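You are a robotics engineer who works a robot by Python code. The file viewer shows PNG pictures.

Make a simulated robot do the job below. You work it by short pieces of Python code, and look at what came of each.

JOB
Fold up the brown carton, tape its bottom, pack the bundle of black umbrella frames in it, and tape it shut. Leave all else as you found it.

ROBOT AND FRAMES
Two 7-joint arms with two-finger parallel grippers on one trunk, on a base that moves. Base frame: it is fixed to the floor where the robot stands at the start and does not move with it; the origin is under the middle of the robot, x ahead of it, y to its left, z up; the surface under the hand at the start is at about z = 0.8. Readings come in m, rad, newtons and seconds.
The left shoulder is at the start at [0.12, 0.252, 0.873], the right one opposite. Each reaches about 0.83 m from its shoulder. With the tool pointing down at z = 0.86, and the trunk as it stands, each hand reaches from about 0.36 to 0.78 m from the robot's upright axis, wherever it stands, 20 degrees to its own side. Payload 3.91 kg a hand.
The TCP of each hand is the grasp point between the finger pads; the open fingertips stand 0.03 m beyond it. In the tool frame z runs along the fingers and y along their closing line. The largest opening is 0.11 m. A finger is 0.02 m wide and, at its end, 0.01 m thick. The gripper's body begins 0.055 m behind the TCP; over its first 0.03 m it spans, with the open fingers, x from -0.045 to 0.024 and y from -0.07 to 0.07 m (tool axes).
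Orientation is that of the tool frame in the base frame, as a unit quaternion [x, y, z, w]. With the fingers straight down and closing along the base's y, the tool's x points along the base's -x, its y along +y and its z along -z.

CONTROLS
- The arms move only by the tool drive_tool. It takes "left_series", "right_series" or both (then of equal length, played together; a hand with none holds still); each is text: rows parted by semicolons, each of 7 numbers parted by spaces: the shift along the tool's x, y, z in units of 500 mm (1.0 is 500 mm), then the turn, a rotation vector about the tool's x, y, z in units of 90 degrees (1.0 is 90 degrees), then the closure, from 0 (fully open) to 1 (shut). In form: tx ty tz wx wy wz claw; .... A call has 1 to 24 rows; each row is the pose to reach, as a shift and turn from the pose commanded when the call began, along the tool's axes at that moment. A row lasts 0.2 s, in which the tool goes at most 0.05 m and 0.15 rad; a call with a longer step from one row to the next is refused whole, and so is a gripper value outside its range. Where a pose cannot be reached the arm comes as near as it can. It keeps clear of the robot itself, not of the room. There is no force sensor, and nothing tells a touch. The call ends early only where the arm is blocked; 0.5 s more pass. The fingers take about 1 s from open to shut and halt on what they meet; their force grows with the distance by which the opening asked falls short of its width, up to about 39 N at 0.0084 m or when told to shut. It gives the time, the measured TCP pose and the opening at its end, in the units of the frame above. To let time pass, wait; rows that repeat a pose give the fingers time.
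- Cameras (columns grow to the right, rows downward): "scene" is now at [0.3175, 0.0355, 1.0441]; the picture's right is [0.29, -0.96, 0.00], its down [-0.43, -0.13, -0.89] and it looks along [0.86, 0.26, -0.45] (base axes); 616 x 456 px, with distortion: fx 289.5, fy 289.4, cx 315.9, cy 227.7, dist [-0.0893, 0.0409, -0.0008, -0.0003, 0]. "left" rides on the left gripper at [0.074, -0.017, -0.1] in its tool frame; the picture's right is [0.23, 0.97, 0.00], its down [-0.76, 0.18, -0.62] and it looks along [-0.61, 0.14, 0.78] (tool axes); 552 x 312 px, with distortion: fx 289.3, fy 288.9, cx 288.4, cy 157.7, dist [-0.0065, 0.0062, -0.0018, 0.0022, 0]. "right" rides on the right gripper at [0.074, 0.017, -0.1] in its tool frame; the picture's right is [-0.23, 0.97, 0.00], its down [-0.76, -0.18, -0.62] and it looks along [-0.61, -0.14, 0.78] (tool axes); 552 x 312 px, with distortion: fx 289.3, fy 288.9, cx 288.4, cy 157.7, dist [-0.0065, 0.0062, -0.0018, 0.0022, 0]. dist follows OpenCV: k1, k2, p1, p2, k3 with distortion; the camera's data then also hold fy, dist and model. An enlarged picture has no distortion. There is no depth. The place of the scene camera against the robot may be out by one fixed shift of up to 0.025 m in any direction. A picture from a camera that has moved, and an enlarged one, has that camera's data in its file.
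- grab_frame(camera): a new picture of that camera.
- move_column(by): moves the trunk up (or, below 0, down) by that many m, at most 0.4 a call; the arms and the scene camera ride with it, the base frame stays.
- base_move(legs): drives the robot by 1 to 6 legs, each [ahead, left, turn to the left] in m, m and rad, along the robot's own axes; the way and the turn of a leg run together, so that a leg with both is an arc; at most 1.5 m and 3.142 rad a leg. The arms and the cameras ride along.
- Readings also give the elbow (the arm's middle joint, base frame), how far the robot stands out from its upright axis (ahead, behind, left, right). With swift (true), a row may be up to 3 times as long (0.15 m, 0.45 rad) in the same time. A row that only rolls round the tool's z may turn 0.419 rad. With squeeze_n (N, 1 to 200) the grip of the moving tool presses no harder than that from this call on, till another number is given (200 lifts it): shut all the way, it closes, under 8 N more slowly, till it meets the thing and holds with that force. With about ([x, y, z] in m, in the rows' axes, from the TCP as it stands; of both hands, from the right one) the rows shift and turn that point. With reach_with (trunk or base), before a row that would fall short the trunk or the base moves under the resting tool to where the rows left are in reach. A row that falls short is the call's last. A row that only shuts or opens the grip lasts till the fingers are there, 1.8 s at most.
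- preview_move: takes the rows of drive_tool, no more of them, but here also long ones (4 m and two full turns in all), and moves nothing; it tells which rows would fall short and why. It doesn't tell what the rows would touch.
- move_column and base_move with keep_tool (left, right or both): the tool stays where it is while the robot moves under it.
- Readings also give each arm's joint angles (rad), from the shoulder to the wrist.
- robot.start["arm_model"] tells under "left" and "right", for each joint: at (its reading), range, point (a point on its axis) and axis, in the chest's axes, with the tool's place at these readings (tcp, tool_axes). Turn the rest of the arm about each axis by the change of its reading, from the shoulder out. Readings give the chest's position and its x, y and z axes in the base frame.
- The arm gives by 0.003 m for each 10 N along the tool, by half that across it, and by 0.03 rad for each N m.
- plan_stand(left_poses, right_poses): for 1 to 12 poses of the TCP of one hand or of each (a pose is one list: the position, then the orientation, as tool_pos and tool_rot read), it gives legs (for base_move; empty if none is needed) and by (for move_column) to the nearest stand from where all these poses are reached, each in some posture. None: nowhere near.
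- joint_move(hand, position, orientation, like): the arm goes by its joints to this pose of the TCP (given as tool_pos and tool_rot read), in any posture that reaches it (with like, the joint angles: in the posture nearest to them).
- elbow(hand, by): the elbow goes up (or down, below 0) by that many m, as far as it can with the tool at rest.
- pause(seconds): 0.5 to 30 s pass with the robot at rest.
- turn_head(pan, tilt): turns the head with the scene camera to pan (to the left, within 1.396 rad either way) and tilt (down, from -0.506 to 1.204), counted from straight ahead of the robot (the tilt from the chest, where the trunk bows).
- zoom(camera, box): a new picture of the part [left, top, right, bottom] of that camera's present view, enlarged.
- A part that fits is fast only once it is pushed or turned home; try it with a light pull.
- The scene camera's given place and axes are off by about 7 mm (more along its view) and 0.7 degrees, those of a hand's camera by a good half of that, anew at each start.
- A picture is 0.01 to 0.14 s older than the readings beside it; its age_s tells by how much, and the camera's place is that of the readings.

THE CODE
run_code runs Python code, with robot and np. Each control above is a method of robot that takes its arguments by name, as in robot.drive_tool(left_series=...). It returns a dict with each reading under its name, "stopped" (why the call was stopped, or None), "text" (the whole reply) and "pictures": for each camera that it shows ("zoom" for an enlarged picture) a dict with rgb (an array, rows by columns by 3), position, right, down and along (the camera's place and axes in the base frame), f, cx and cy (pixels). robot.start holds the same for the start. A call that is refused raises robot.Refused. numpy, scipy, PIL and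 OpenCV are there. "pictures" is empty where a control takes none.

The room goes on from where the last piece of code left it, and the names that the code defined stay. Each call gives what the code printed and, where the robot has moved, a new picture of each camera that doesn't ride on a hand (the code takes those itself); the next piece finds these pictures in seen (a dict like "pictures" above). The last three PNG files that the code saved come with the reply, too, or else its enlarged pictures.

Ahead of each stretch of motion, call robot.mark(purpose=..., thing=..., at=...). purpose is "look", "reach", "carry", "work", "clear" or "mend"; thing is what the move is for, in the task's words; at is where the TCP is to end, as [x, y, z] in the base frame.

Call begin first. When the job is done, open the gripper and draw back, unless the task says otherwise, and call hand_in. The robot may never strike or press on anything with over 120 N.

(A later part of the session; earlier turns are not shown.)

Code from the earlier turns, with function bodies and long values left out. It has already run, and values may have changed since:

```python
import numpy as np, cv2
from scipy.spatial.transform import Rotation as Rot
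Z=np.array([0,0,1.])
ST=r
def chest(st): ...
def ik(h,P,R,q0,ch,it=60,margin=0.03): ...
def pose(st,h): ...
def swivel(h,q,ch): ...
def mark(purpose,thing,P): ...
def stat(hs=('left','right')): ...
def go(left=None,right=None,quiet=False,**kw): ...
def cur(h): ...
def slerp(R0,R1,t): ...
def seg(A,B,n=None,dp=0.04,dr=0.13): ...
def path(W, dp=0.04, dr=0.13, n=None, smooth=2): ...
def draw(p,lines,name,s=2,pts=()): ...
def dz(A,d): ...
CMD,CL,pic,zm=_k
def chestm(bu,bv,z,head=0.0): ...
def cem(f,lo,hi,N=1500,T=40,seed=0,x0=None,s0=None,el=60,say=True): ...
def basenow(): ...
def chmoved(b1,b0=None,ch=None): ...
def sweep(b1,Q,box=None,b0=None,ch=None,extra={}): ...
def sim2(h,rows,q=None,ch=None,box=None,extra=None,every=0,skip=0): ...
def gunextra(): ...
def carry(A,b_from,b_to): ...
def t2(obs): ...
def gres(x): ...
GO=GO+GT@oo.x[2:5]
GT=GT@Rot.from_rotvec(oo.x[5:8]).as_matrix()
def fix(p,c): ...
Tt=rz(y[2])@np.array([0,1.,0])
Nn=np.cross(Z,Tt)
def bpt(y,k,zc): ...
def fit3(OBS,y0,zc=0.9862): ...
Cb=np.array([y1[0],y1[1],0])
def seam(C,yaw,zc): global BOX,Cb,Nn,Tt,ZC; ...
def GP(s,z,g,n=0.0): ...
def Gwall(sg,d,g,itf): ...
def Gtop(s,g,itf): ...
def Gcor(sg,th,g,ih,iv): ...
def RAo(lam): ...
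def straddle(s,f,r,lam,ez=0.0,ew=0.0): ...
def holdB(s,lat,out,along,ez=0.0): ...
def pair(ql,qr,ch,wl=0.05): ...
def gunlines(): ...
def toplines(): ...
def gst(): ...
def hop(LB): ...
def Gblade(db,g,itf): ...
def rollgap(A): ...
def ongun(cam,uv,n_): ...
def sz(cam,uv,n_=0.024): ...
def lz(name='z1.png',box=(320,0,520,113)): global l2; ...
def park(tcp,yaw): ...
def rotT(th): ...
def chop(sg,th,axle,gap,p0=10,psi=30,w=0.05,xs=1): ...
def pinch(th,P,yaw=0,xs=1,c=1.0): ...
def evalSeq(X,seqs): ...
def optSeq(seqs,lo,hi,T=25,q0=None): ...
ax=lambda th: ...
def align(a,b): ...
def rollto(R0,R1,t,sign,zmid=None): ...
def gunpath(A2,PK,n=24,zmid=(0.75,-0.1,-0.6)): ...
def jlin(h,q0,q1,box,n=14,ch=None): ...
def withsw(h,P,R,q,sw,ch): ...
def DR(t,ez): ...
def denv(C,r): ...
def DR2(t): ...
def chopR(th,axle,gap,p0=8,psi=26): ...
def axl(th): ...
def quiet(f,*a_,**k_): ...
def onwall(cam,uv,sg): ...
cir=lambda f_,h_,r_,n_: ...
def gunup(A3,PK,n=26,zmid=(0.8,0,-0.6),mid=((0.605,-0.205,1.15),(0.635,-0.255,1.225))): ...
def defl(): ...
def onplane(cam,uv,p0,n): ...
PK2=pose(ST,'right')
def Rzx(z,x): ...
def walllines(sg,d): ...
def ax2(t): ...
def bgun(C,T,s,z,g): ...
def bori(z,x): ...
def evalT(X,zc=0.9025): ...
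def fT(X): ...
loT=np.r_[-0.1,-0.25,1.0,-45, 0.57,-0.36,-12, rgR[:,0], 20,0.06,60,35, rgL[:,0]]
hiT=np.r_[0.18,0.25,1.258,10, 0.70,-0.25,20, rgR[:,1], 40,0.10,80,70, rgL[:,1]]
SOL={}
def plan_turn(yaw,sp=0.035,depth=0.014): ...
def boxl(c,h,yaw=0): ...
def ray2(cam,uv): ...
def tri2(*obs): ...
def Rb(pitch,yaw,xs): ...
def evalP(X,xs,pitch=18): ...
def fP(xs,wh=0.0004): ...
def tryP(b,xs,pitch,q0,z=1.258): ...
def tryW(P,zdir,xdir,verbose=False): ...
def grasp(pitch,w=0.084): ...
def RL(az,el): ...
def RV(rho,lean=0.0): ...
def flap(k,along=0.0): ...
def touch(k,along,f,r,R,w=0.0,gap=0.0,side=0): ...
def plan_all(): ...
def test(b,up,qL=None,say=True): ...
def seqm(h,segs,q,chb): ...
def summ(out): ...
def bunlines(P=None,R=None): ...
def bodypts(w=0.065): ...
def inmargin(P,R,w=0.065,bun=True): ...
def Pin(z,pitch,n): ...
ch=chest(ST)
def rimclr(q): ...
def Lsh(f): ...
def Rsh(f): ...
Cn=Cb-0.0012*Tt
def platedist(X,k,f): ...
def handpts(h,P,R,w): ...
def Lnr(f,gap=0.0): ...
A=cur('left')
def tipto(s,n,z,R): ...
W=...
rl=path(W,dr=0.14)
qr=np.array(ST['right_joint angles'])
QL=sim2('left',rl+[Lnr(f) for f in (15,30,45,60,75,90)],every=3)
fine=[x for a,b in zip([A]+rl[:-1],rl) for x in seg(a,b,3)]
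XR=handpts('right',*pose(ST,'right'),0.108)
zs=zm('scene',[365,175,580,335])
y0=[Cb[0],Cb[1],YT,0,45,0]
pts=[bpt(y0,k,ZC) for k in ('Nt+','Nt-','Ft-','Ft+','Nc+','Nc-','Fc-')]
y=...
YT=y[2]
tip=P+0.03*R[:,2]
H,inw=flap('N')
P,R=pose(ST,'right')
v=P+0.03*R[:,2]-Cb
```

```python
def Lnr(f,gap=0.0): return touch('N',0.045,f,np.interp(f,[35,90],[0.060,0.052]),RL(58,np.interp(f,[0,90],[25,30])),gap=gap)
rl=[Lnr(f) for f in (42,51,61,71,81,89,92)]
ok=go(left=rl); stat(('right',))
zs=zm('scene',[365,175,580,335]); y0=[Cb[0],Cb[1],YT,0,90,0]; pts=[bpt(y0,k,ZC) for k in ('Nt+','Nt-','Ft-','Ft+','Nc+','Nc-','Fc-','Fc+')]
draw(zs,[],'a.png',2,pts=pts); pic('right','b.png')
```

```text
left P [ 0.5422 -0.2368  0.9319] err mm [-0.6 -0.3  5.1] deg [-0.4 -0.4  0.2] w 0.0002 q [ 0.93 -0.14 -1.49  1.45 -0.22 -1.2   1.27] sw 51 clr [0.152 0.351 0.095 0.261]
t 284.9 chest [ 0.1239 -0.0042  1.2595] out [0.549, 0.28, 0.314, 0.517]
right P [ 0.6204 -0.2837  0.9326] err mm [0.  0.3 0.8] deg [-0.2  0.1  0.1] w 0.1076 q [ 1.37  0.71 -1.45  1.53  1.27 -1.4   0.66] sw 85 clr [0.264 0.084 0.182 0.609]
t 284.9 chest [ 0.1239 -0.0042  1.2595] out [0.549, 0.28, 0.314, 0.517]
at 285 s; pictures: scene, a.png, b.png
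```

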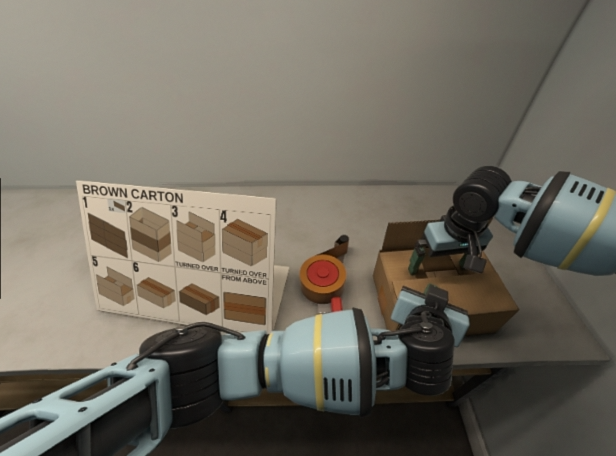

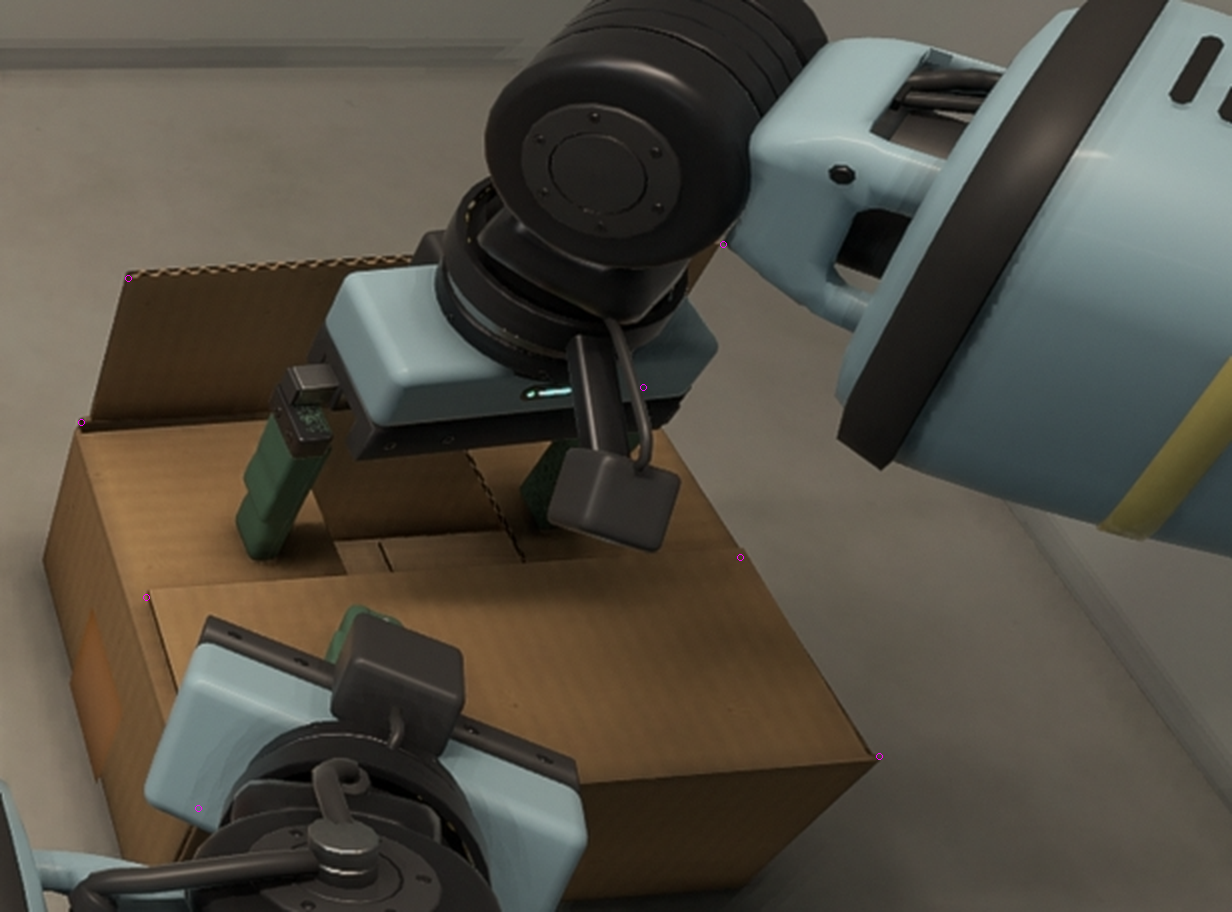

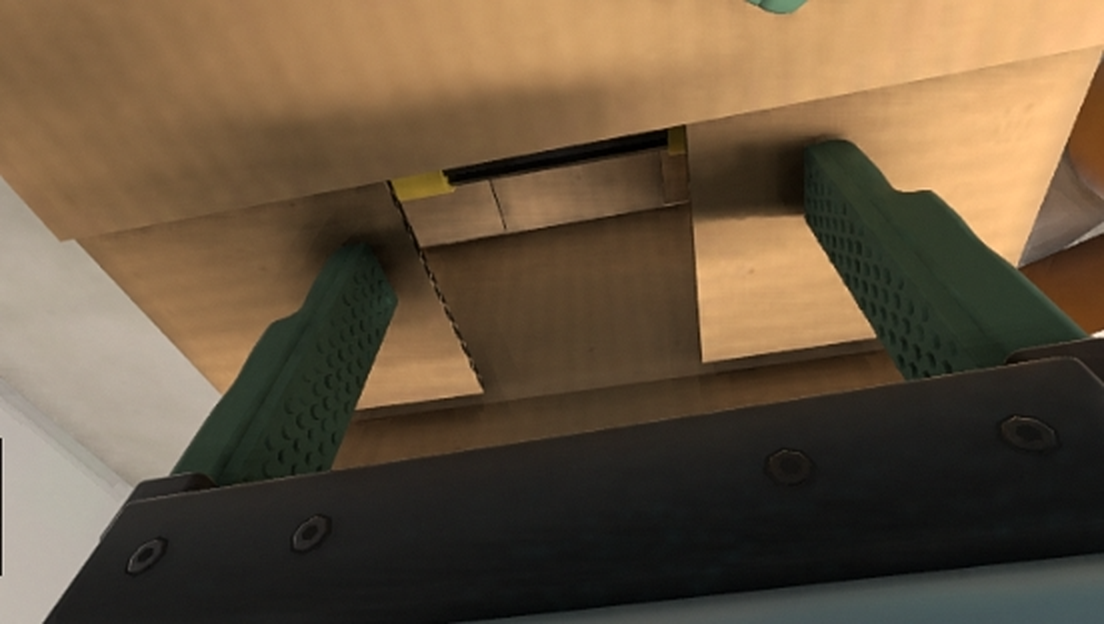

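```python
def Rfr(f,gap=0.0): return touch('F',0.0,f,np.interp(f,[0,30,90],[0.074,0.064,0.060]),RV(np.interp(f,[0,90],[16,8])),0.108,gap)[:2]+(0.0,)
def tipR(s,n,z,R): return (Cb+Tt*s+Nn*n+Z*z-0.03*R[:,2],R,0.0)
A=cur('right')
W=[A,tipR(0.005,-0.035,ZC+0.07,RV(8)),tipR(0.0,-0.06,ZC+0.115,RV(12)),tipR(0,-0.118,ZC+0.112,RV(16)),Rfr(0,0.016),Rfr(0,0.006)]
rr=path(W,smooth=1,dp=0.033); r2=[Rfr(f) for f in (4,13,23,34,45)]; r3=[Rfr(f) for f in (56,67,78,87,92)]
QR=sim2('right',rr+r2+r3); ql=np.array(ST['left_joint angles'])
fine=[x for a,b in zip([A]+rr[:-1],rr) for x in seg(a,b,3)]
print('far flap',np.round([platedist(handpts('right',r[0],r[1],0.108),'F',0) for r in fine],3))
print('pair',[pair(ql,q,ch,0.0)[0] for q in QR])
```

```text
right n 17 [card wall table box self joint] [0.271 0.071 0.101 9.    0.339 0.528] err 0.0001 end q [ 1.36  0.74 -1.45  1.57  1.22 -1.35  0.71] sw 85
far flap [0.023 0.029 0.037 0.044 0.043 0.041 0.038 0.035 0.032 0.028 0.026 0.029
 0.028 0.027 0.026 0.021 0.02  0.023 0.016 0.01  0.004]
pair [np.float64(0.057), np.float64(0.078), np.float64(0.102), np.float64(0.123), np.float64(0.135), np.float64(0.131), np.float64(0.108), np.float64(0.102), np.float64(0.095), np.float64(0.087), np.float64(0.079), np.float64(0.07), np.float64(0.061), np.float64(0.053), np.float64(0.046), np.float64(0.041), np.float64(0.038)]
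at 285 s; pictures: none, as the robot has not moved
```

```python
mark('work','brown carton',Rfr(90)[0])
ok=go(left=[Lnr(94)],right=rr+r2)
zs=zm('scene',[365,175,580,335]); y0=[Cb[0],Cb[1],YT,45,90,0]; pts=[bpt(y0,k,ZC) for k in ('Nt+','Nt-','Ft-','Ft+','Nc+','Nc-','Fc-','Fc+')]
draw(zs,[],'a.png',2,pts=pts); pr=pic('right'); draw(pr,[],'b.png',2,pts=pts)
```

```text
left P [ 0.5417 -0.2363  0.9275] err mm [-1.5  0.1  2.4] deg [-0.4 -0.3  0. ] w 0.0002 q [ 0.92 -0.14 -1.49  1.44 -0.22 -1.19  1.27] sw 51 clr [0.152 0.352 0.091 0.263]
right P [ 0.6456 -0.2883  0.9901] err mm [2.9 1.8 9.1] deg [ 0.2 -1.1 -0.2] w 0.1076 q [ 1.44  0.75 -1.41  1.61  1.22 -1.37  0.73] sw 83 clr [0.266 0.073 0.236 0.633]
t 287.8 chest [ 0.123  -0.0038  1.2581] out [0.564, 0.28, 0.315, 0.53]
at 288 s; pictures: scene, a.png, b.png
```

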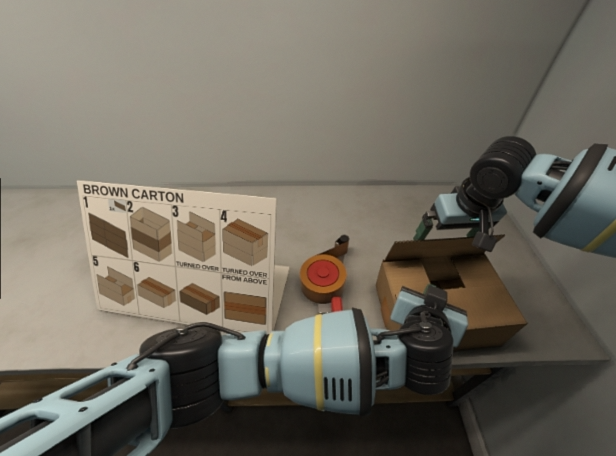

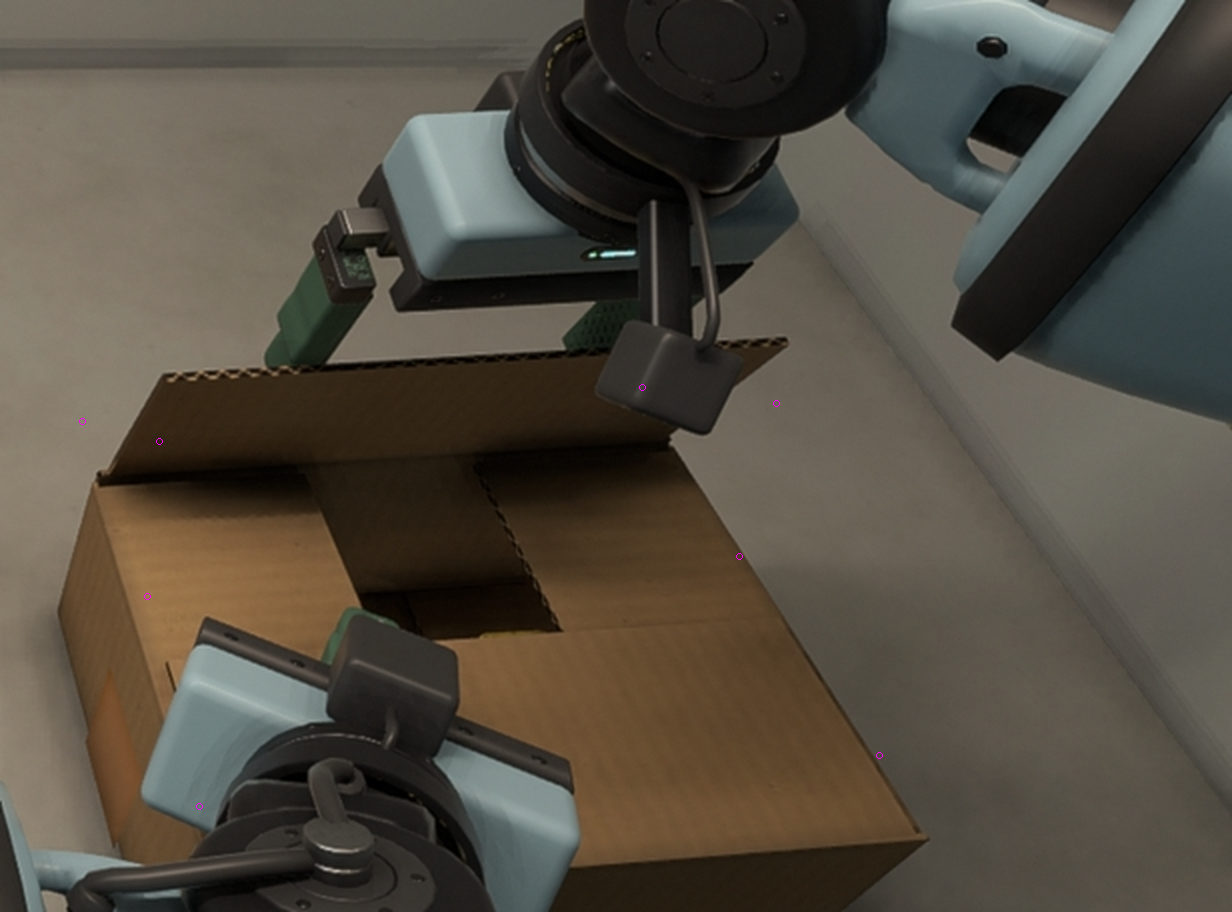

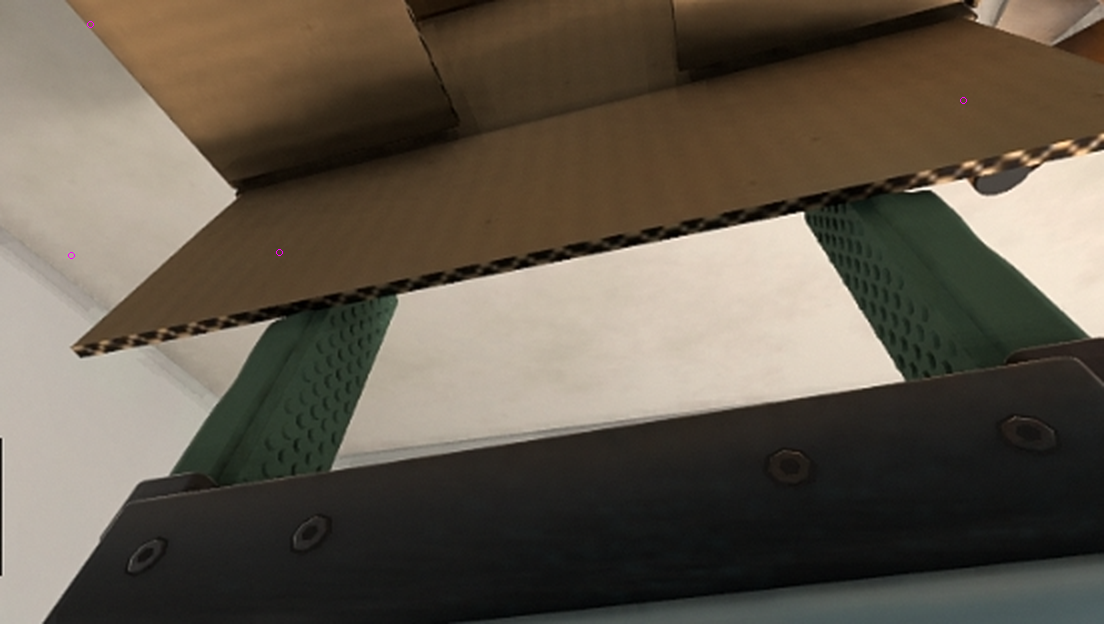

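```python
y=fit3([(zs,'Ft+',(165,377)),(zs,'Ft-',(787,341)),(zs,'Nc-',(925,838)),(zs,'Fc-',(668,441)),(zs,'Fc+',(99,477)),(pr,'Ft-',(77,351)),(pr,'Fc-',(238,190))],[Cb[0]-0.03,Cb[1],YT,15,90,0],0.9042)
seam(y[:2],y[2],0.9042); YT=y[2]; CT=y[:2].copy(); fF=y[3]
for nm,(P,R) in (('meas',pose(ST,'right')),('cmd',CMD['right'])):
    c=P+R@np.array([0.01,0,0.03]); H,inw=flap('F'); v=c-H; a=np.radians(fF); print(nm,'near tip edge: inward %.4f up %.4f | r %.4f above %.4f'%(v@inw,v[2],v@(np.sin(a)*inw+np.cos(a)*Z),v@(-np.cos(a)*inw+np.sin(a)*Z)))
    t=H+0.085*(np.sin(a)*inw+np.cos(a)*Z); print('   flap tip in tool',np.round(R.T@(t-P),4))
P,R=pose(ST,'left'); tip=P+0.03*R[:,2]; H,inw=flap('N'); v=tip-H; print('left tip: inward %.4f up %.4f along %.4f'%(v@inw,v[2],v@Tt))
zr=zm('right',[100,120,230,195],'a.png',2); zl=pic('left','b.png')
```

```text
[ 0.5679 -0.2921  3.2093 13.6561 90.     -0.0001] rms 1.4
meas near tip edge: inward 0.0111 up 0.0544 | r 0.0555 above 0.0021
   flap tip in tool [0.0123 0.0005 0.0005]
cmd near tip edge: inward 0.0148 up 0.0454 | r 0.0476 above -0.0036
   flap tip in tool [ 0.0075  0.0022 -0.0075]
left tip: inward 0.0851 up 0.0085 along 0.0432
at 288 s; pictures: a.png, b.png
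```

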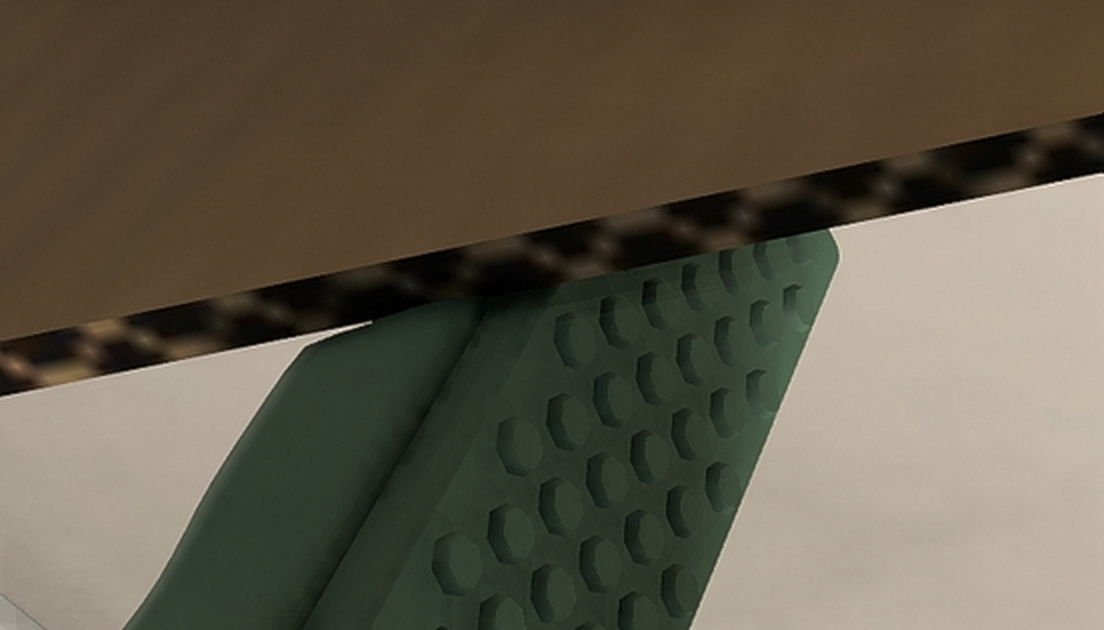

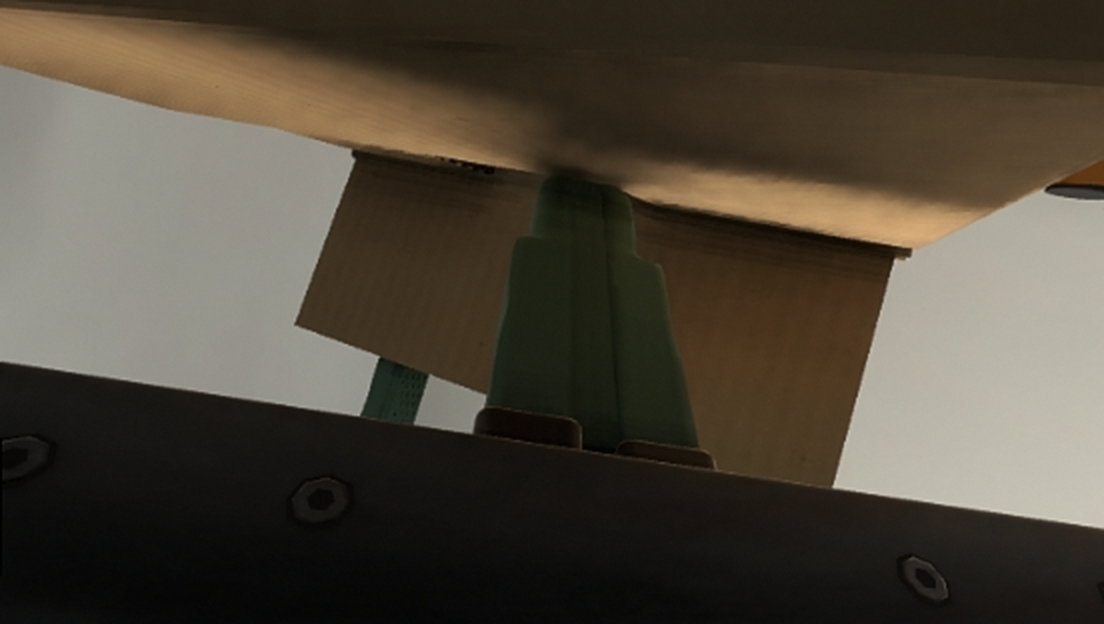

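```python
A=cur('left'); Rk=RL(46,30)
Lk=touch('N',0.025,0,-0.016,Rk,gap=-0.0015)
W=[A,touch('N',0.043,68,0.07,RL(55,30)),touch('N',0.038,42,0.05,RL(51,30),gap=0.004),touch('N',0.03,0,0.018,Rk,gap=0.008),touch('N',0.025,0,-0.013,Rk,gap=0.008),Lk]
rl=path(W,smooth=1,dp=0.028)
for r in rl: v=r[0]+0.03*r[1][:,2]-flap('N')[0]; print(np.round([v@Nn,v[2],v@Tt],3),end=' ')
print(); QL=sim2('left',rl)
def Rfr(f,gap=0.0): return touch('F',0.0,f,np.interp(f,[14,45,90],[0.062,0.060,0.058]),RV(np.interp(f,[14,90],[10,7])),0.108,gap)[:2]+(0.0,)
r2=[Rfr(f) for f in (19,27,36,46)]; r3=[Rfr(f) for f in (57,68,79,88,93)]
QR=sim2('right',r2+r3); print([pair(QL[-1],q,ch,0.0)[0] for q in QR], [pair(q,np.array(ST['right_joint angles']),ch,0.0)[0] for q in QL])
print('right vs near flap at 45',np.round([platedist(handpts('right',r[0],r[1],0.108),'N',45) for r in r2+r3],3))
print(cur('right')[0],[np.round(r[0],3) for r in r2])
```

```text
[-0.072  0.025  0.043] [-0.052  0.04   0.041] [-0.029  0.043  0.038] [-0.008  0.032  0.035] [0.01  0.016 0.031] [ 0.019 -0.005  0.027] [ 0.009 -0.024  0.025] 
left n 7 [card wall table box self joint] [0.157 0.347 0.071 9.    0.06  0.276] err 0.0000 end q [ 0.84 -0.13 -1.63  1.54 -0.27 -1.14  1.26] sw 50
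right n 9 [card wall table box self joint] [0.273 0.061 0.099 9.    0.335 0.579] err 0.0002 end q [ 1.35  0.8  -1.46  1.68  1.21 -1.36  0.77] sw 85
[np.float64(0.151), np.float64(0.145), np.float64(0.138), np.float64(0.129), np.float64(0.12), np.float64(0.111), np.float64(0.103), np.float64(0.097), np.float64(0.092)] [np.float64(0.074), np.float64(0.077), np.float64(0.09), np.float64(0.108), np.float64(0.126), np.float64(0.141), np.float64(0.145)]
right vs near flap at 45 [0.091 0.082 0.074 0.065 0.058 0.051 0.045 0.038 0.032]
[ 0.6426 -0.2901  0.981 ] [array([ 0.639, -0.288,  0.994]), array([ 0.631, -0.289,  0.99 ]), array([ 0.623, -0.289,  0.985]), array([ 0.616, -0.289,  0.978])]
at 288 s; pictures: none, as the robot has not moved
```

```python
mark('mend','brown carton',Lk[0])
A=cur('right'); Ae=(A[0]+0.005*Z+0.001*(-Nn),A[1],0.0)
ok=go(left=rl,right=[Ae]*len(rl)+r2)
zs=zm('scene',[365,190,580,350]); y0=[Cb[0],Cb[1],YT,45,45,0]; pts=[bpt(y0,k,ZC) for k in ('Nt+','Nt-','Ft-','Ft+','Nc+','Nc-','Fc-','Fc+')]
draw(zs,[],'a.png',2,pts=pts); pr=pic('right'); draw(pr,[],'b.png',2,pts=pts)
```

```text
left P [ 0.448  -0.2552  0.8966] err mm [-3.4  0.3  1.2] deg [-0.4 -0.1 -0.5] w 0.0002 q [ 0.85 -0.12 -1.65  1.55 -0.26 -1.14  1.27] sw 50 clr [0.163 0.35  0.11  0.279]
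right P [ 0.6167 -0.2892  0.9814] err mm [0.7 0.2 3.5] deg [ 0.1 -0.4 -0.3] w 0.1076 q [ 1.44  0.79 -1.44  1.67  1.26 -1.41  0.76] sw 84 clr [0.269 0.064 0.228 0.599]
t 290.5 chest [ 0.1233 -0.0044  1.258 ] out [0.54, 0.28, 0.314, 0.538]
at 290 s; pictures: scene, a.png, b.png
```

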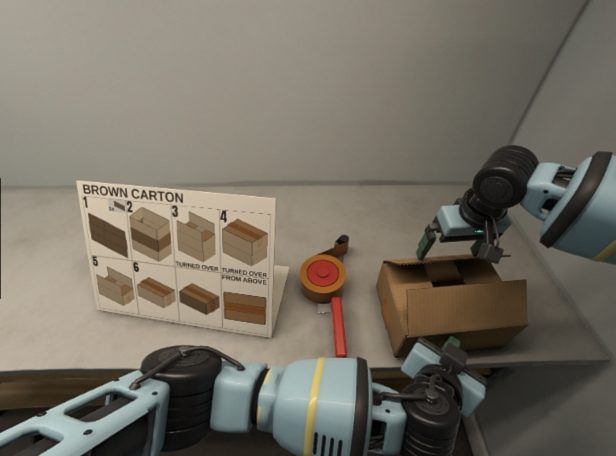

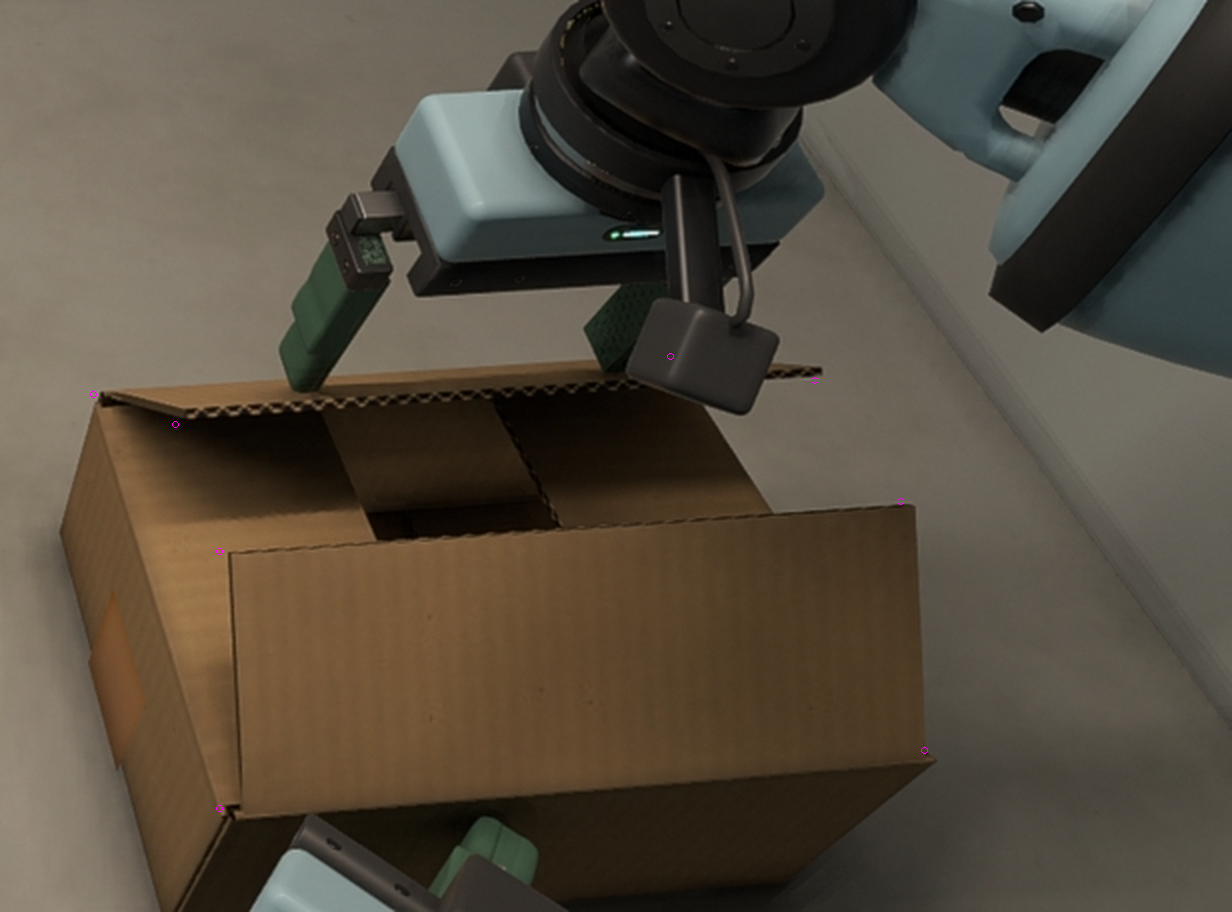

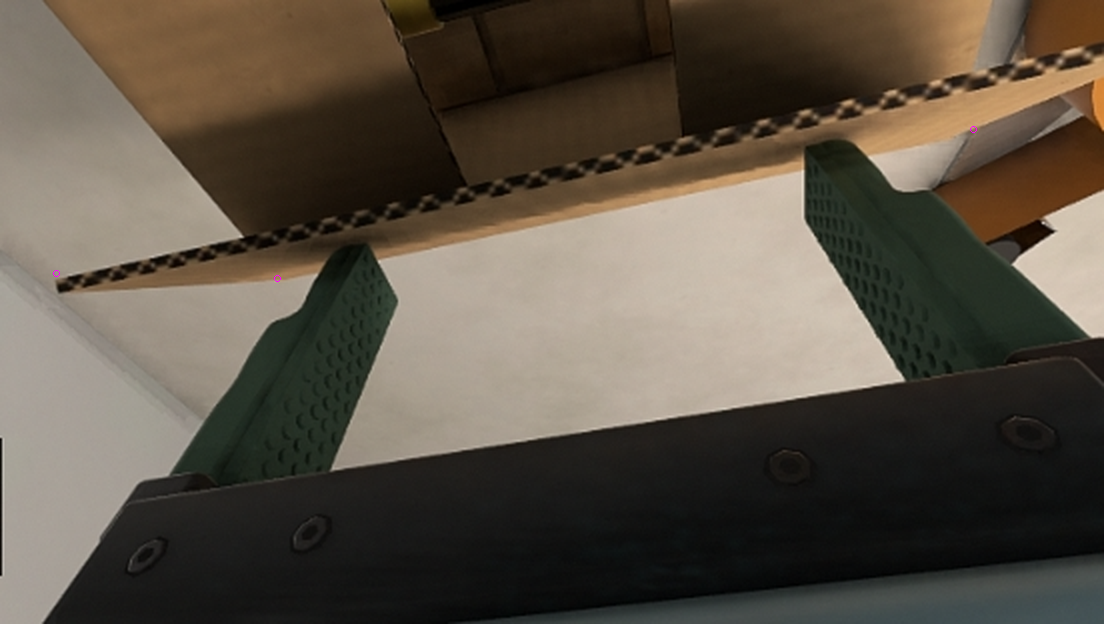

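```python
mark('work','brown carton',r3[-1][0])
ok=go(right=r3+[Rfr(95)])
zs=zm('scene',[365,190,580,350]); y0=[Cb[0],Cb[1],YT,92,45,0]; pts=[bpt(y0,k,ZC) for k in ('Nt+','Nt-','Ft-','Ft+','Nc+','Nc-','Fc-','Fc+')]
draw(zs,[],'a.png',2,pts=pts)
zg=zm('scene',[280,220,380,370]); 
def gunlines_at(P,R):
    O=P+R@GO; G=R@GT
    def cc(f,h,n,r): return [O+G@np.array([f+r*np.cos(a),h+r*np.sin(a),n]) for a in np.linspace(0,2*np.pi,25)]
    return [cc(0,0,0.0255,0.012),cc(-0.065,0.102,0.0255,0.055),[O+G@np.array(x) for x in ((-0.046,0.16,0.018),(-0.046,0.3,0.018))]]
draw(zg,gunlines_at(*PK2),'b.png',2,pts=[PK2[0]])
```

```text
right P [ 0.5975 -0.2908  0.9356] err mm [ 2.5 -0.2  4.6] deg [ 0.  -0.6  0. ] w 0.1075 q [ 1.35  0.8  -1.46  1.69  1.21 -1.35  0.78] sw 86 clr [0.274 0.061 0.183 0.653]
t 292.1 chest [ 0.1231 -0.0043  1.258 ] out [0.521, 0.28, 0.314, 0.541]
at 292 s; pictures: scene, a.png, b.png
```

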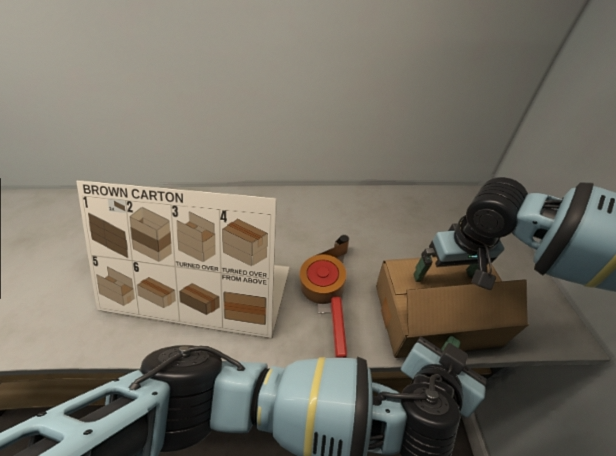

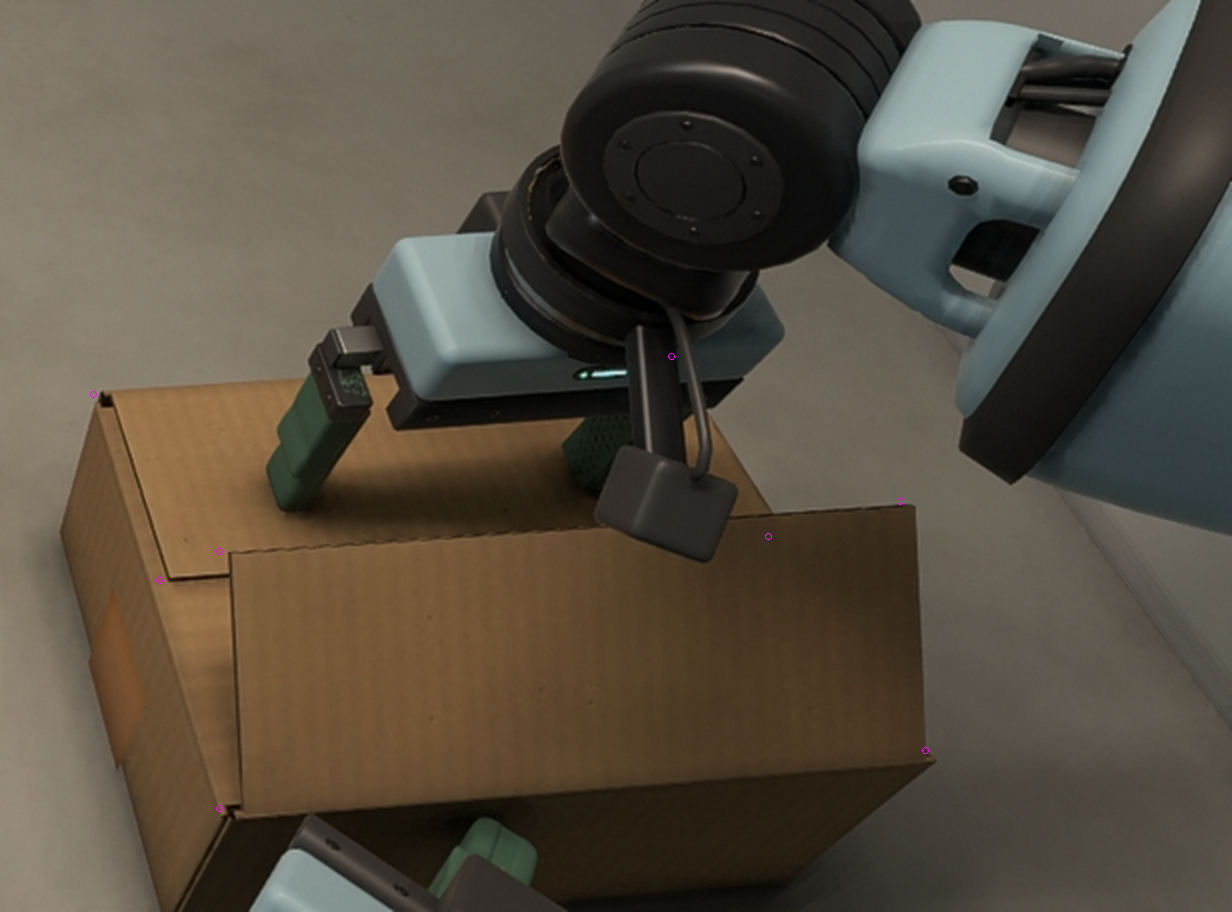

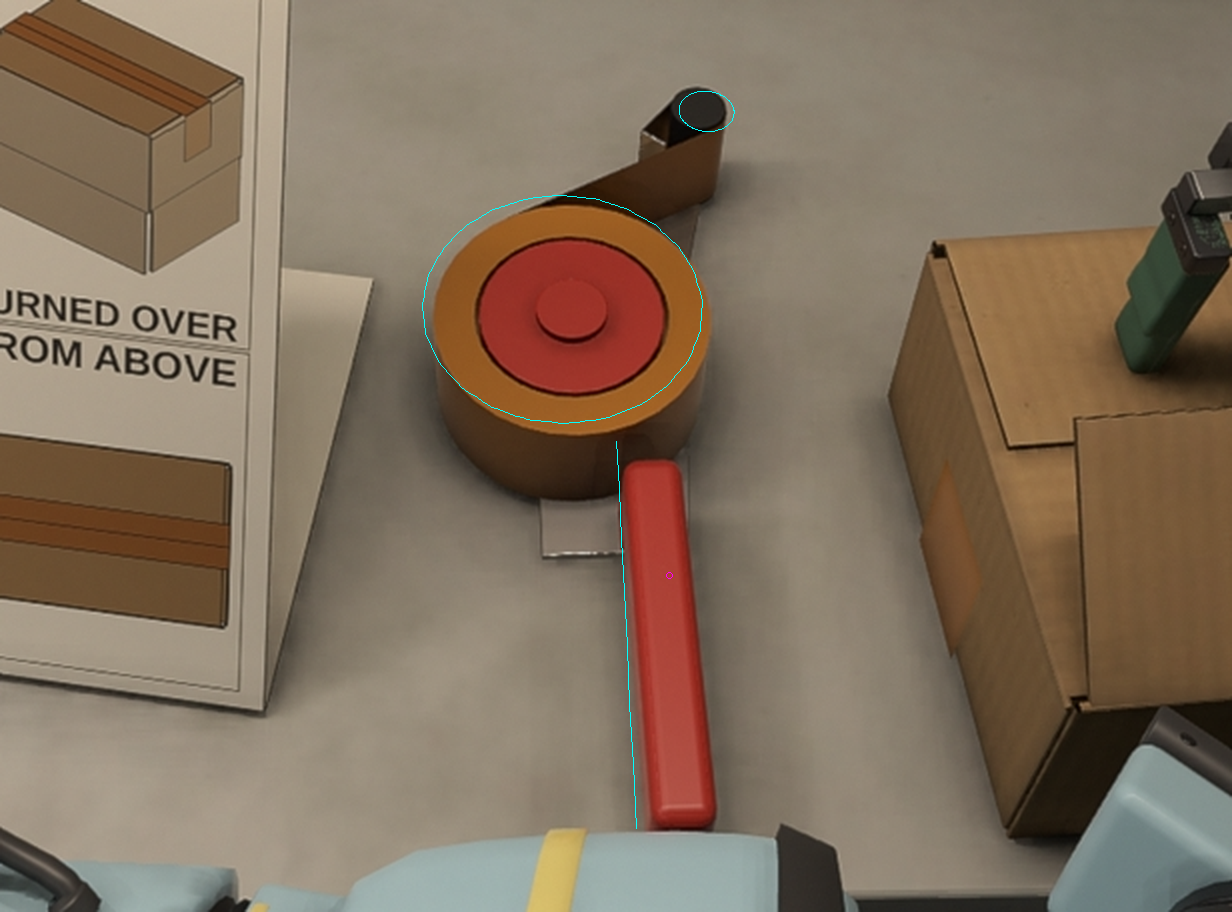

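```python
y=fit3([(zs,'Fc+',(103,394)),(zs,'Nc+',(226,810)),(zs,'Nc-',(933,759)),(zs,'Nt+',(231,553)),(zs,'Nt-',(914,506)),(zs,'Ft+',(170,578))],[Cb[0],Cb[1],YT,92,45,0],0.9042)
seam(y[:2],y[2],0.9042); YT=y[2]; CT=y[:2].copy(); BOXo=(CT[0],CT[1],YT,0.968)
lo=loT.copy(); hi=hiT.copy(); lo[4]=hi[4]=CT[0]; lo[5]=hi[5]=CT[1]; lo[6]=hi[6]=YT; lo[14]=hi[14]=28; lo[15]=hi[15]=0.097; lo[16]=hi[16]=77; lo[17]=hi[17]=65; lo[2]=hi[2]=1.258
for q3lo in (-1.6,-2.0):
    def f(X):
        s,X=fT(X); return s-np.maximum(q3lo-X[:,9],0),X
    x0=np.r_[0.05,0.04,1.258,-21,CT,YT, 1.6,0.93,-1.4,1.6,0.9,-0.7,-2.6, 28,0.097,77,65, 1.3,-0.1,-0.9,0.95,0.9,-1.3,-0.38]
    x=cem(f,lo,hi,N=400,T=20,x0=x0,s0=0.05); SOL[q3lo]=x
    M,L,_=evalT(x[None],0.9042); print(np.round(x,3)); print(np.round(M.min(1),3),np.round(L.min(1),3))
    chb=chestm(x[0],x[1],1.258,x[3]); print('swivels',swivel('right',x[7:14],chb),swivel('left',x[18:25],chb))
```

```text
[ 0.5665 -0.2951  2.7892 90.344  44.1086 -0.0004] rms 0.4
gens 49 best 0.0535
[  0.048   0.04    1.258 -23.801   0.566  -0.295   2.789   1.736   0.81
  -1.6     1.435   1.126  -0.527  -2.805  28.      0.097  77.     65.
   1.223   0.004  -0.894   1.043   0.945  -1.343  -0.344]
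[[0.074 0.049 0.157 0.149 0.049 0.217 0.1  ]] [[0.118 0.387 0.111 0.073 0.084 0.12  0.1   0.05 ]]
swivels 91.21369630755929 43.93202020910494
gens 44 best 0.0627
[  0.046   0.052   1.258 -20.858   0.566  -0.295   2.789   1.993   0.857
  -2.      1.46    1.177  -0.356  -2.653  28.      0.097  77.     65.
   1.265  -0.128  -0.869   0.86    0.922  -1.311  -0.433]
[[0.074 0.059 0.157 0.155 0.058 0.222 0.1  ]] [[0.13  0.387 0.111 0.06  0.061 0.078 0.1   0.059]]
swivels 106.21454531021479 40.93682514743239
at 292 s; pictures: none, as the robot has not moved
```

```python
BT2=(0.048,0.045,-23.0); b0=basenow(); ch=chest(ST); chT=chmoved(BT2)
PG2=(PK2[0]+[0.0005,0,-0.0015],PK2[1],0.5)
A=cur('right')
W=[A,(A[0]+0.085*Z,A[1],0.1),(np.array([0.56,-0.17,1.03]),slerp(A[1],PG2[1],0.7),0.35),(PG2[0]-0.11*PG2[1][:,2]+[0.015,0,0],PG2[1],0.45),(PG2[0]-0.03*PG2[1][:,2],PG2[1],0.45)]
rr=path(W)
L0=cur('left'); LH=(np.array([0.53,0.17,1.19]),RL(20,50),0.3)
rl=path([L0,(L0[0]+0.025*Nn+0.035*Tt+0.02*Z,L0[1],1.0),(np.array([0.44,-0.05,1.03]),RL(40,35),0.8),(np.array([0.47,0.1,1.15]),RL(28,45),0.5),LH])
n=max(len(rl),len(rr)); print(len(rl),len(rr))
rr=[A]*0+path(W,n=n+3)
QR=sim2('right',rr,box=BOXo,skip=2,every=3); QL=sim2('left',rl,box=BOXo,skip=1,every=3)
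print(np.array([pair(QL[min(i,len(QL)-1)],q,ch)[0] for i,q in enumerate(QR)]))
qg=ik('right',PG2[0],PG2[1],QR[-1],ch)[0]
A3b=Gtop(0.0,18,-0.11); A3=carry(A3b,BT2,b0); print('A3',A3[0])
U=gunup(A3,PG2,n=28,mid=((0.615,-0.18,1.12),(0.64,-0.2,1.2))); r2=seg(PG2[:2]+(1.0,),U[0],3)+U[1:]
print(max(np.linalg.norm(a[0]-b[0]) for a,b in zip(r2[:-1],r2[1:])), max(Rot.from_matrix(a[1]@b[1].T).magnitude() for a,b in zip(r2[:-1],r2[1:])))
Q2=sim2('right',r2,q=qg,box=BOXo,extra=gunextra(),skip=3,every=3); print(np.array([pair(QL[-1],q,ch) for q in Q2]).min(0))
sweep(BT2,{'left':QL[-1],'right':Q2[-1]},BOXo,extra={'right':gunextra()})
```

```text
14 11
0 [ 1.38  0.81 -1.45  1.72  1.24 -1.4   0.78] sw 85 [ 0.281  0.058  0.121 -0.045  0.333  0.609] e 0.0000
3 [ 1.47  0.81 -1.41  1.84  1.26 -1.49  0.89] sw 83 [0.261 0.057 0.181 0.015 0.31  0.519] e 0.0000
6 [ 1.46  0.72 -1.43  2.01  1.1  -1.5   1.16] sw 82 [0.211 0.08  0.19  0.024 0.252 0.503] e 0.0000
9 [ 1.41  0.58 -1.5   2.08  0.9  -1.53  1.39] sw 81 [0.168 0.119 0.165 0.023 0.205 0.434] e 0.0000
12 [ 1.32  0.44 -1.59  2.05  0.7  -1.54  1.53] sw 79 [0.134 0.16  0.118 0.038 0.174 0.467] e 0.0000
15 [ 1.23  0.36 -1.67  1.89  0.56 -1.44  1.56] sw 78 [0.097 0.186 0.053 0.032 0.175 0.567] e 0.0000
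right n 17 [card wall table box self joint] [0.087 0.055 0.031 0.001 0.167 0.434] err 0.0000 end q [ 1.2   0.35 -1.69  1.82  0.53 -1.38  1.55] sw 78
0 [ 0.85 -0.05 -1.65  1.72 -0.26 -1.24  1.25] sw 50 [0.165 0.376 0.089 0.014 0.057 0.356] e 0.0000
3 [ 0.95  0.23 -1.58  2.17 -0.07 -1.37  1.13] sw 56 [0.16  0.473 0.152 0.029 0.046 0.344] e 0.0000
6 [ 1.09  0.53 -1.43  2.48  0.28 -1.37  1.02] sw 65 [0.173 0.56  0.211 0.13  0.078 0.03 ] e 0.0005
9 [ 0.71  0.42 -0.5   2.48  0.88 -1.72  0.27] sw 34 [0.15  0.524 0.153 0.234 0.162 0.03 ] e 0.0293
12 [ 0.82  0.52 -0.14  2.38  1.33 -1.92  0.08] sw 29 [0.168 0.495 0.184 0.346 0.212 0.083] e 0.0001
left n 14 [card wall table box self joint] [0.149 0.408 0.11  0.015 0.046 0.03 ] err 0.0293 end q [ 0.89  0.56 -0.1   2.25  1.42 -1.96 -0.03] sw 28
[0.119 0.141 0.153 0.15  0.14  0.128 0.118 0.093 0.082 0.093 0.119 0.149
 0.173 0.204 0.205 0.211 0.219]
A3 [ 0.7148 -0.1322  1.2344]
0.04001249804748515 0.13917117513307786
0 [ 1.23  0.35 -1.67  1.8   0.57 -1.38  1.51] sw 79 [0.082 0.191 0.01  0.031 0.193 0.625] e 0.0000
3 [ 1.4   0.4  -1.54  1.97  0.78 -1.55  1.46] sw 80 [0.061 0.174 0.122 0.061 0.192 0.457] e 0.0000
6 [ 1.59  0.49 -1.57  2.07  0.83 -1.54  1.09] sw 86 [0.052 0.144 0.192 0.066 0.188 0.44 ] e 0.0000
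9 [ 1.72  0.62 -1.63  2.12  0.82 -1.45  0.67] sw 92 [0.072 0.108 0.218 0.087 0.204 0.397] e 0.0000
12 [ 1.83  0.7  -1.71  2.13  0.79 -1.35  0.27] sw 96 [0.092 0.086 0.228 0.084 0.219 0.384] e 0.0000
15 [ 1.95  0.73 -1.77  2.14  0.79 -1.29 -0.11] sw 100 [0.07  0.078 0.238 0.084 0.214 0.373] e 0.0000
18 [ 2.06  0.75 -1.84  2.14  0.79 -1.22 -0.49] sw 103 [0.056 0.073 0.245 0.083 0.21  0.372] e 0.0000
21 [ 2.15  0.74 -1.92  2.12  0.78 -1.13 -0.86] sw 107 [0.083 0.074 0.229 0.082 0.212 0.395] e 0.0000
24 [ 2.23  0.69 -2.    2.06  0.77 -1.03 -1.21] sw 111 [0.126 0.088 0.204 0.072 0.213 0.457] e 0.0000
27 [ 2.29  0.59 -2.07  1.96  0.77 -0.92 -1.55] sw 117 [0.17  0.116 0.194 0.049 0.213 0.491] e 0.0000
30 [ 2.33  0.45 -2.16  1.82  0.78 -0.78 -1.87] sw 124 [0.208 0.155 0.2   0.076 0.208 0.407] e 0.0000
right n 31 [card wall table box self joint] [0.052 0.072 0.122 0.049 0.187 0.371] err 0.0000 end q [ 2.33  0.45 -2.16  1.82  0.78 -0.78 -1.87] sw 124
[0.177 0.205]
left sweep [card wall table box self joint] [0.16  0.468 0.196 0.31  0.248 0.047] end [0.477 0.086 1.19 ]
right sweep [card wall table box self joint] [0.208 0.138 0.2   0.034 0.208 0.407] end [ 0.558 -0.259  1.234]
at 292 s; pictures: none, as the robot has not moved
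```

```python
LH=(np.array([0.625,0.13,1.2]),RL(22,46),0.3)
rl=path([L0,(L0[0]+0.025*Nn+0.035*Tt+0.02*Z,L0[1],1.0),(np.array([0.465,-0.1,1.02]),RL(38,34),0.8),(np.array([0.56,0.02,1.15]),RL(28,42),0.5),LH])
print(len(rl)); rr=path(W,n=len(rl)+2)
QR=sim2('right',rr,box=BOXo,skip=3); QL=sim2('left',rl,box=BOXo,skip=1,every=3)
print(np.array([pair(QL[min(i,len(QL)-1)],q,ch)[0] for i,q in enumerate(QR)]))
print(np.array([pair(QL[-1],q,ch) for q in Q2]).min(0))
sweep(BT2,{'left':QL[-1],'right':Q2[-1]},BOXo,extra={'right':gunextra()})
def simstroke(qr,ql,Lfrom,Rfrom,chT):
    S=path([Rfrom,Gtop(-0.185,8,-0.085),Gwall(-1,0.0,8,-0.04),Gwall(-1,0.073,7,-0.02)])+[Gwall(-1,0.073,7,0.0)]
    Qa=sim2('right',S,q=qr,ch=chT,extra=gunextra(),every=3)
    Sb=path([S[-1],Gwall(-1,0.0,10,0.0),Gtop(-0.12,12,0),Gtop(-0.04,20,0)],smooth=0); Qb=sim2('right',Sb,q=Qa[-1],ch=chT,extra=gunextra())
    Sc=path([Sb[-1],Gtop(0.12,38,0),Gwall(1,0.0,48,0),Gwall(1,0.06,48,0),Gblade(0.0335,31,0.0085),Gwall(1,-0.04,31,-0.03)],smooth=0); Qc=sim2('right',Sc,q=Qb[-1],ch=chT,extra=gunextra())
    s0=straddle(0.045,44,0.06,28,0.012,0.012); La=path([Lfrom,dz(s0,0.07),s0])+[straddle(0.045,f,0.06,28) for f in (58,70,80,90)]
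    QA=sim2('left',La,q=ql,ch=chT,every=3); print('pair straddle',np.array([pair(QA[-1],q,chT,0.055) for q in Qa[-4:]+Qb]).min(0))
    LB=holdB(0.097,0.064,77,65,-0.004); Lb=path([La[-1],dz(La[-1],0.02),dz(LB,0.025),LB],dr=0.14); QB=sim2('left',Lb,q=QA[-1],ch=chT,every=3)
    print('pair hop',np.array([pair(q,Qb[-1],chT,0.03) for q in QB]).min(0),'pair holdB',np.array([pair(QB[-1],q,chT,0.0) for q in Qc]).min(0),len(Lb))
simstroke(Q2[-1],QL[-1],carry(LH,b0,BT2),A3b,chT)
```

```text
14
right n 16 [card wall table box self joint] [0.087 0.058 0.031 0.016 0.168 0.433] err 0.0000 end q [ 1.2   0.35 -1.69  1.82  0.53 -1.38  1.55] sw 78
0 [ 0.85 -0.05 -1.65  1.72 -0.25 -1.24  1.24] sw 50 [0.165 0.375 0.09  0.014 0.057 0.356] e 0.0000
3 [ 1.    0.23 -1.55  2.13  0.01 -1.3   1.1 ] sw 58 [0.155 0.464 0.162 0.013 0.068 0.384] e 0.0000
6 [ 1.22  0.5  -1.38  2.31  0.47 -1.21  0.93] sw 69 [0.146 0.526 0.236 0.116 0.123 0.203] e 0.0000
9 [ 1.45  0.75 -1.26  2.25  1.05 -1.05  0.59] sw 77 [0.108 0.461 0.307 0.215 0.203 0.268] e 0.0000
12 [ 1.57  0.93 -1.18  2.03  1.57 -1.07  0.06] sw 77 [0.098 0.397 0.358 0.313 0.275 0.486] e 0.0000
left n 14 [card wall table box self joint] [0.095 0.377 0.113 0.003 0.059 0.202] err 0.0000 end q [ 1.59  0.96 -1.15  1.93  1.69 -1.12 -0.11] sw 76
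[0.119 0.135 0.138 0.124 0.105 0.084 0.055 0.034 0.037 0.064 0.103 0.142
 0.182 0.226 0.233 0.239]
[0.172 0.135]
left sweep [card wall table box self joint] [0.105 0.377 0.368 0.267 0.301 0.586] end [0.555 0.018 1.2  ]
right sweep [card wall table box self joint] [0.208 0.138 0.2   0.034 0.208 0.407] end [ 0.558 -0.259  1.234]
0 [ 2.32  0.52 -2.19  1.79  0.78 -0.69 -1.92] sw 122 [0.363 0.122 0.195 9.    0.233 0.379] e 0.0000
3 [ 2.31  0.65 -2.32  1.61  0.94 -0.37 -2.13] sw 123 [0.45  0.091 0.18  9.    0.293 0.247] e 0.0001
6 [ 2.15  0.7  -2.34  1.43  0.99 -0.17 -2.26] sw 123 [0.495 0.057 0.114 9.    0.331 0.221] e 0.0001
9 [ 1.71  0.77 -1.94  1.41  0.55 -0.27 -2.12] sw 107 [0.465 0.06  0.005 9.    0.358 0.626] e 0.0000
right n 11 [card wall table box self joint] [0.363 0.057 0.005 9.    0.233 0.074] err 0.0001 end q [ 1.68  0.77 -1.89  1.47  0.51 -0.34 -2.09] sw 104
right n 6 [card wall table box self joint] [0.325 0.059 0.039 9.    0.279 0.585] err 0.0000 end q [ 1.86  0.6  -1.9   1.81  0.43 -0.89 -2.01] sw 104
right n 14 [card wall table box self joint] [0.078 0.112 0.017 9.    0.149 0.171] err 0.0000 end q [ 1.86 -0.02 -1.83  1.73  0.5  -1.45 -1.95] sw 106
0 [ 1.59  0.86 -1.2   1.83  1.64 -1.14 -0.12] sw 76 [0.132 0.414 0.349 9.    0.306 0.68 ] e 0.0000
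3 [ 1.58  0.53 -1.32  1.45  1.55 -1.16 -0.22] sw 77 [0.099 0.376 0.279 9.    0.319 0.846] e 0.0000
6 [ 1.54  0.2  -1.4   1.04  1.51 -1.13 -0.33] sw 78 [0.111 0.372 0.205 9.    0.281 0.597] e 0.0000
9 [ 1.45  0.06 -1.46  0.95  1.43 -1.02 -0.28] sw 78 [0.123 0.373 0.136 9.    0.257 0.459] e 0.0000
12 [ 1.4   0.03 -1.47  0.89  1.42 -0.97 -0.32] sw 78 [0.117 0.373 0.105 9.    0.255 0.436] e 0.0002
left n 13 [card wall table box self joint] [0.095 0.364 0.105 9.    0.255 0.436] err 0.0002 end q [ 1.4   0.03 -1.47  0.89  1.42 -0.97 -0.32] sw 78
pair straddle [0.048 0.052]
0 [ 1.41  0.12 -1.48  1.02  1.38 -0.94 -0.22] sw 79 [0.103 0.39  0.119 9.    0.267 0.526] e 0.0000
3 [ 1.35  0.3  -1.56  1.45  0.74 -0.8   0.58] sw 81 [0.114 0.406 0.123 9.    0.268 0.7  ] e 0.0001
6 [ 1.13  0.31 -1.47  1.64  0.07 -1.01  1.11] sw 70 [0.139 0.421 0.114 9.    0.219 0.715] e 0.0000
9 [ 0.94  0.22 -1.45  1.64 -0.45 -1.26  1.43] sw 59 [0.166 0.422 0.091 9.    0.17  0.624] e 0.0000
left n 12 [card wall table box self joint] [0.103 0.39  0.088 9.    0.134 0.482] err 0.0002 end q [ 0.84  0.08 -1.48  1.49 -0.68 -1.38  1.6 ] sw 52
pair hop [0.065 0.069] pair holdB [-0.01   0.032] 12
at 292 s; pictures: none, as the robot has not moved
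```

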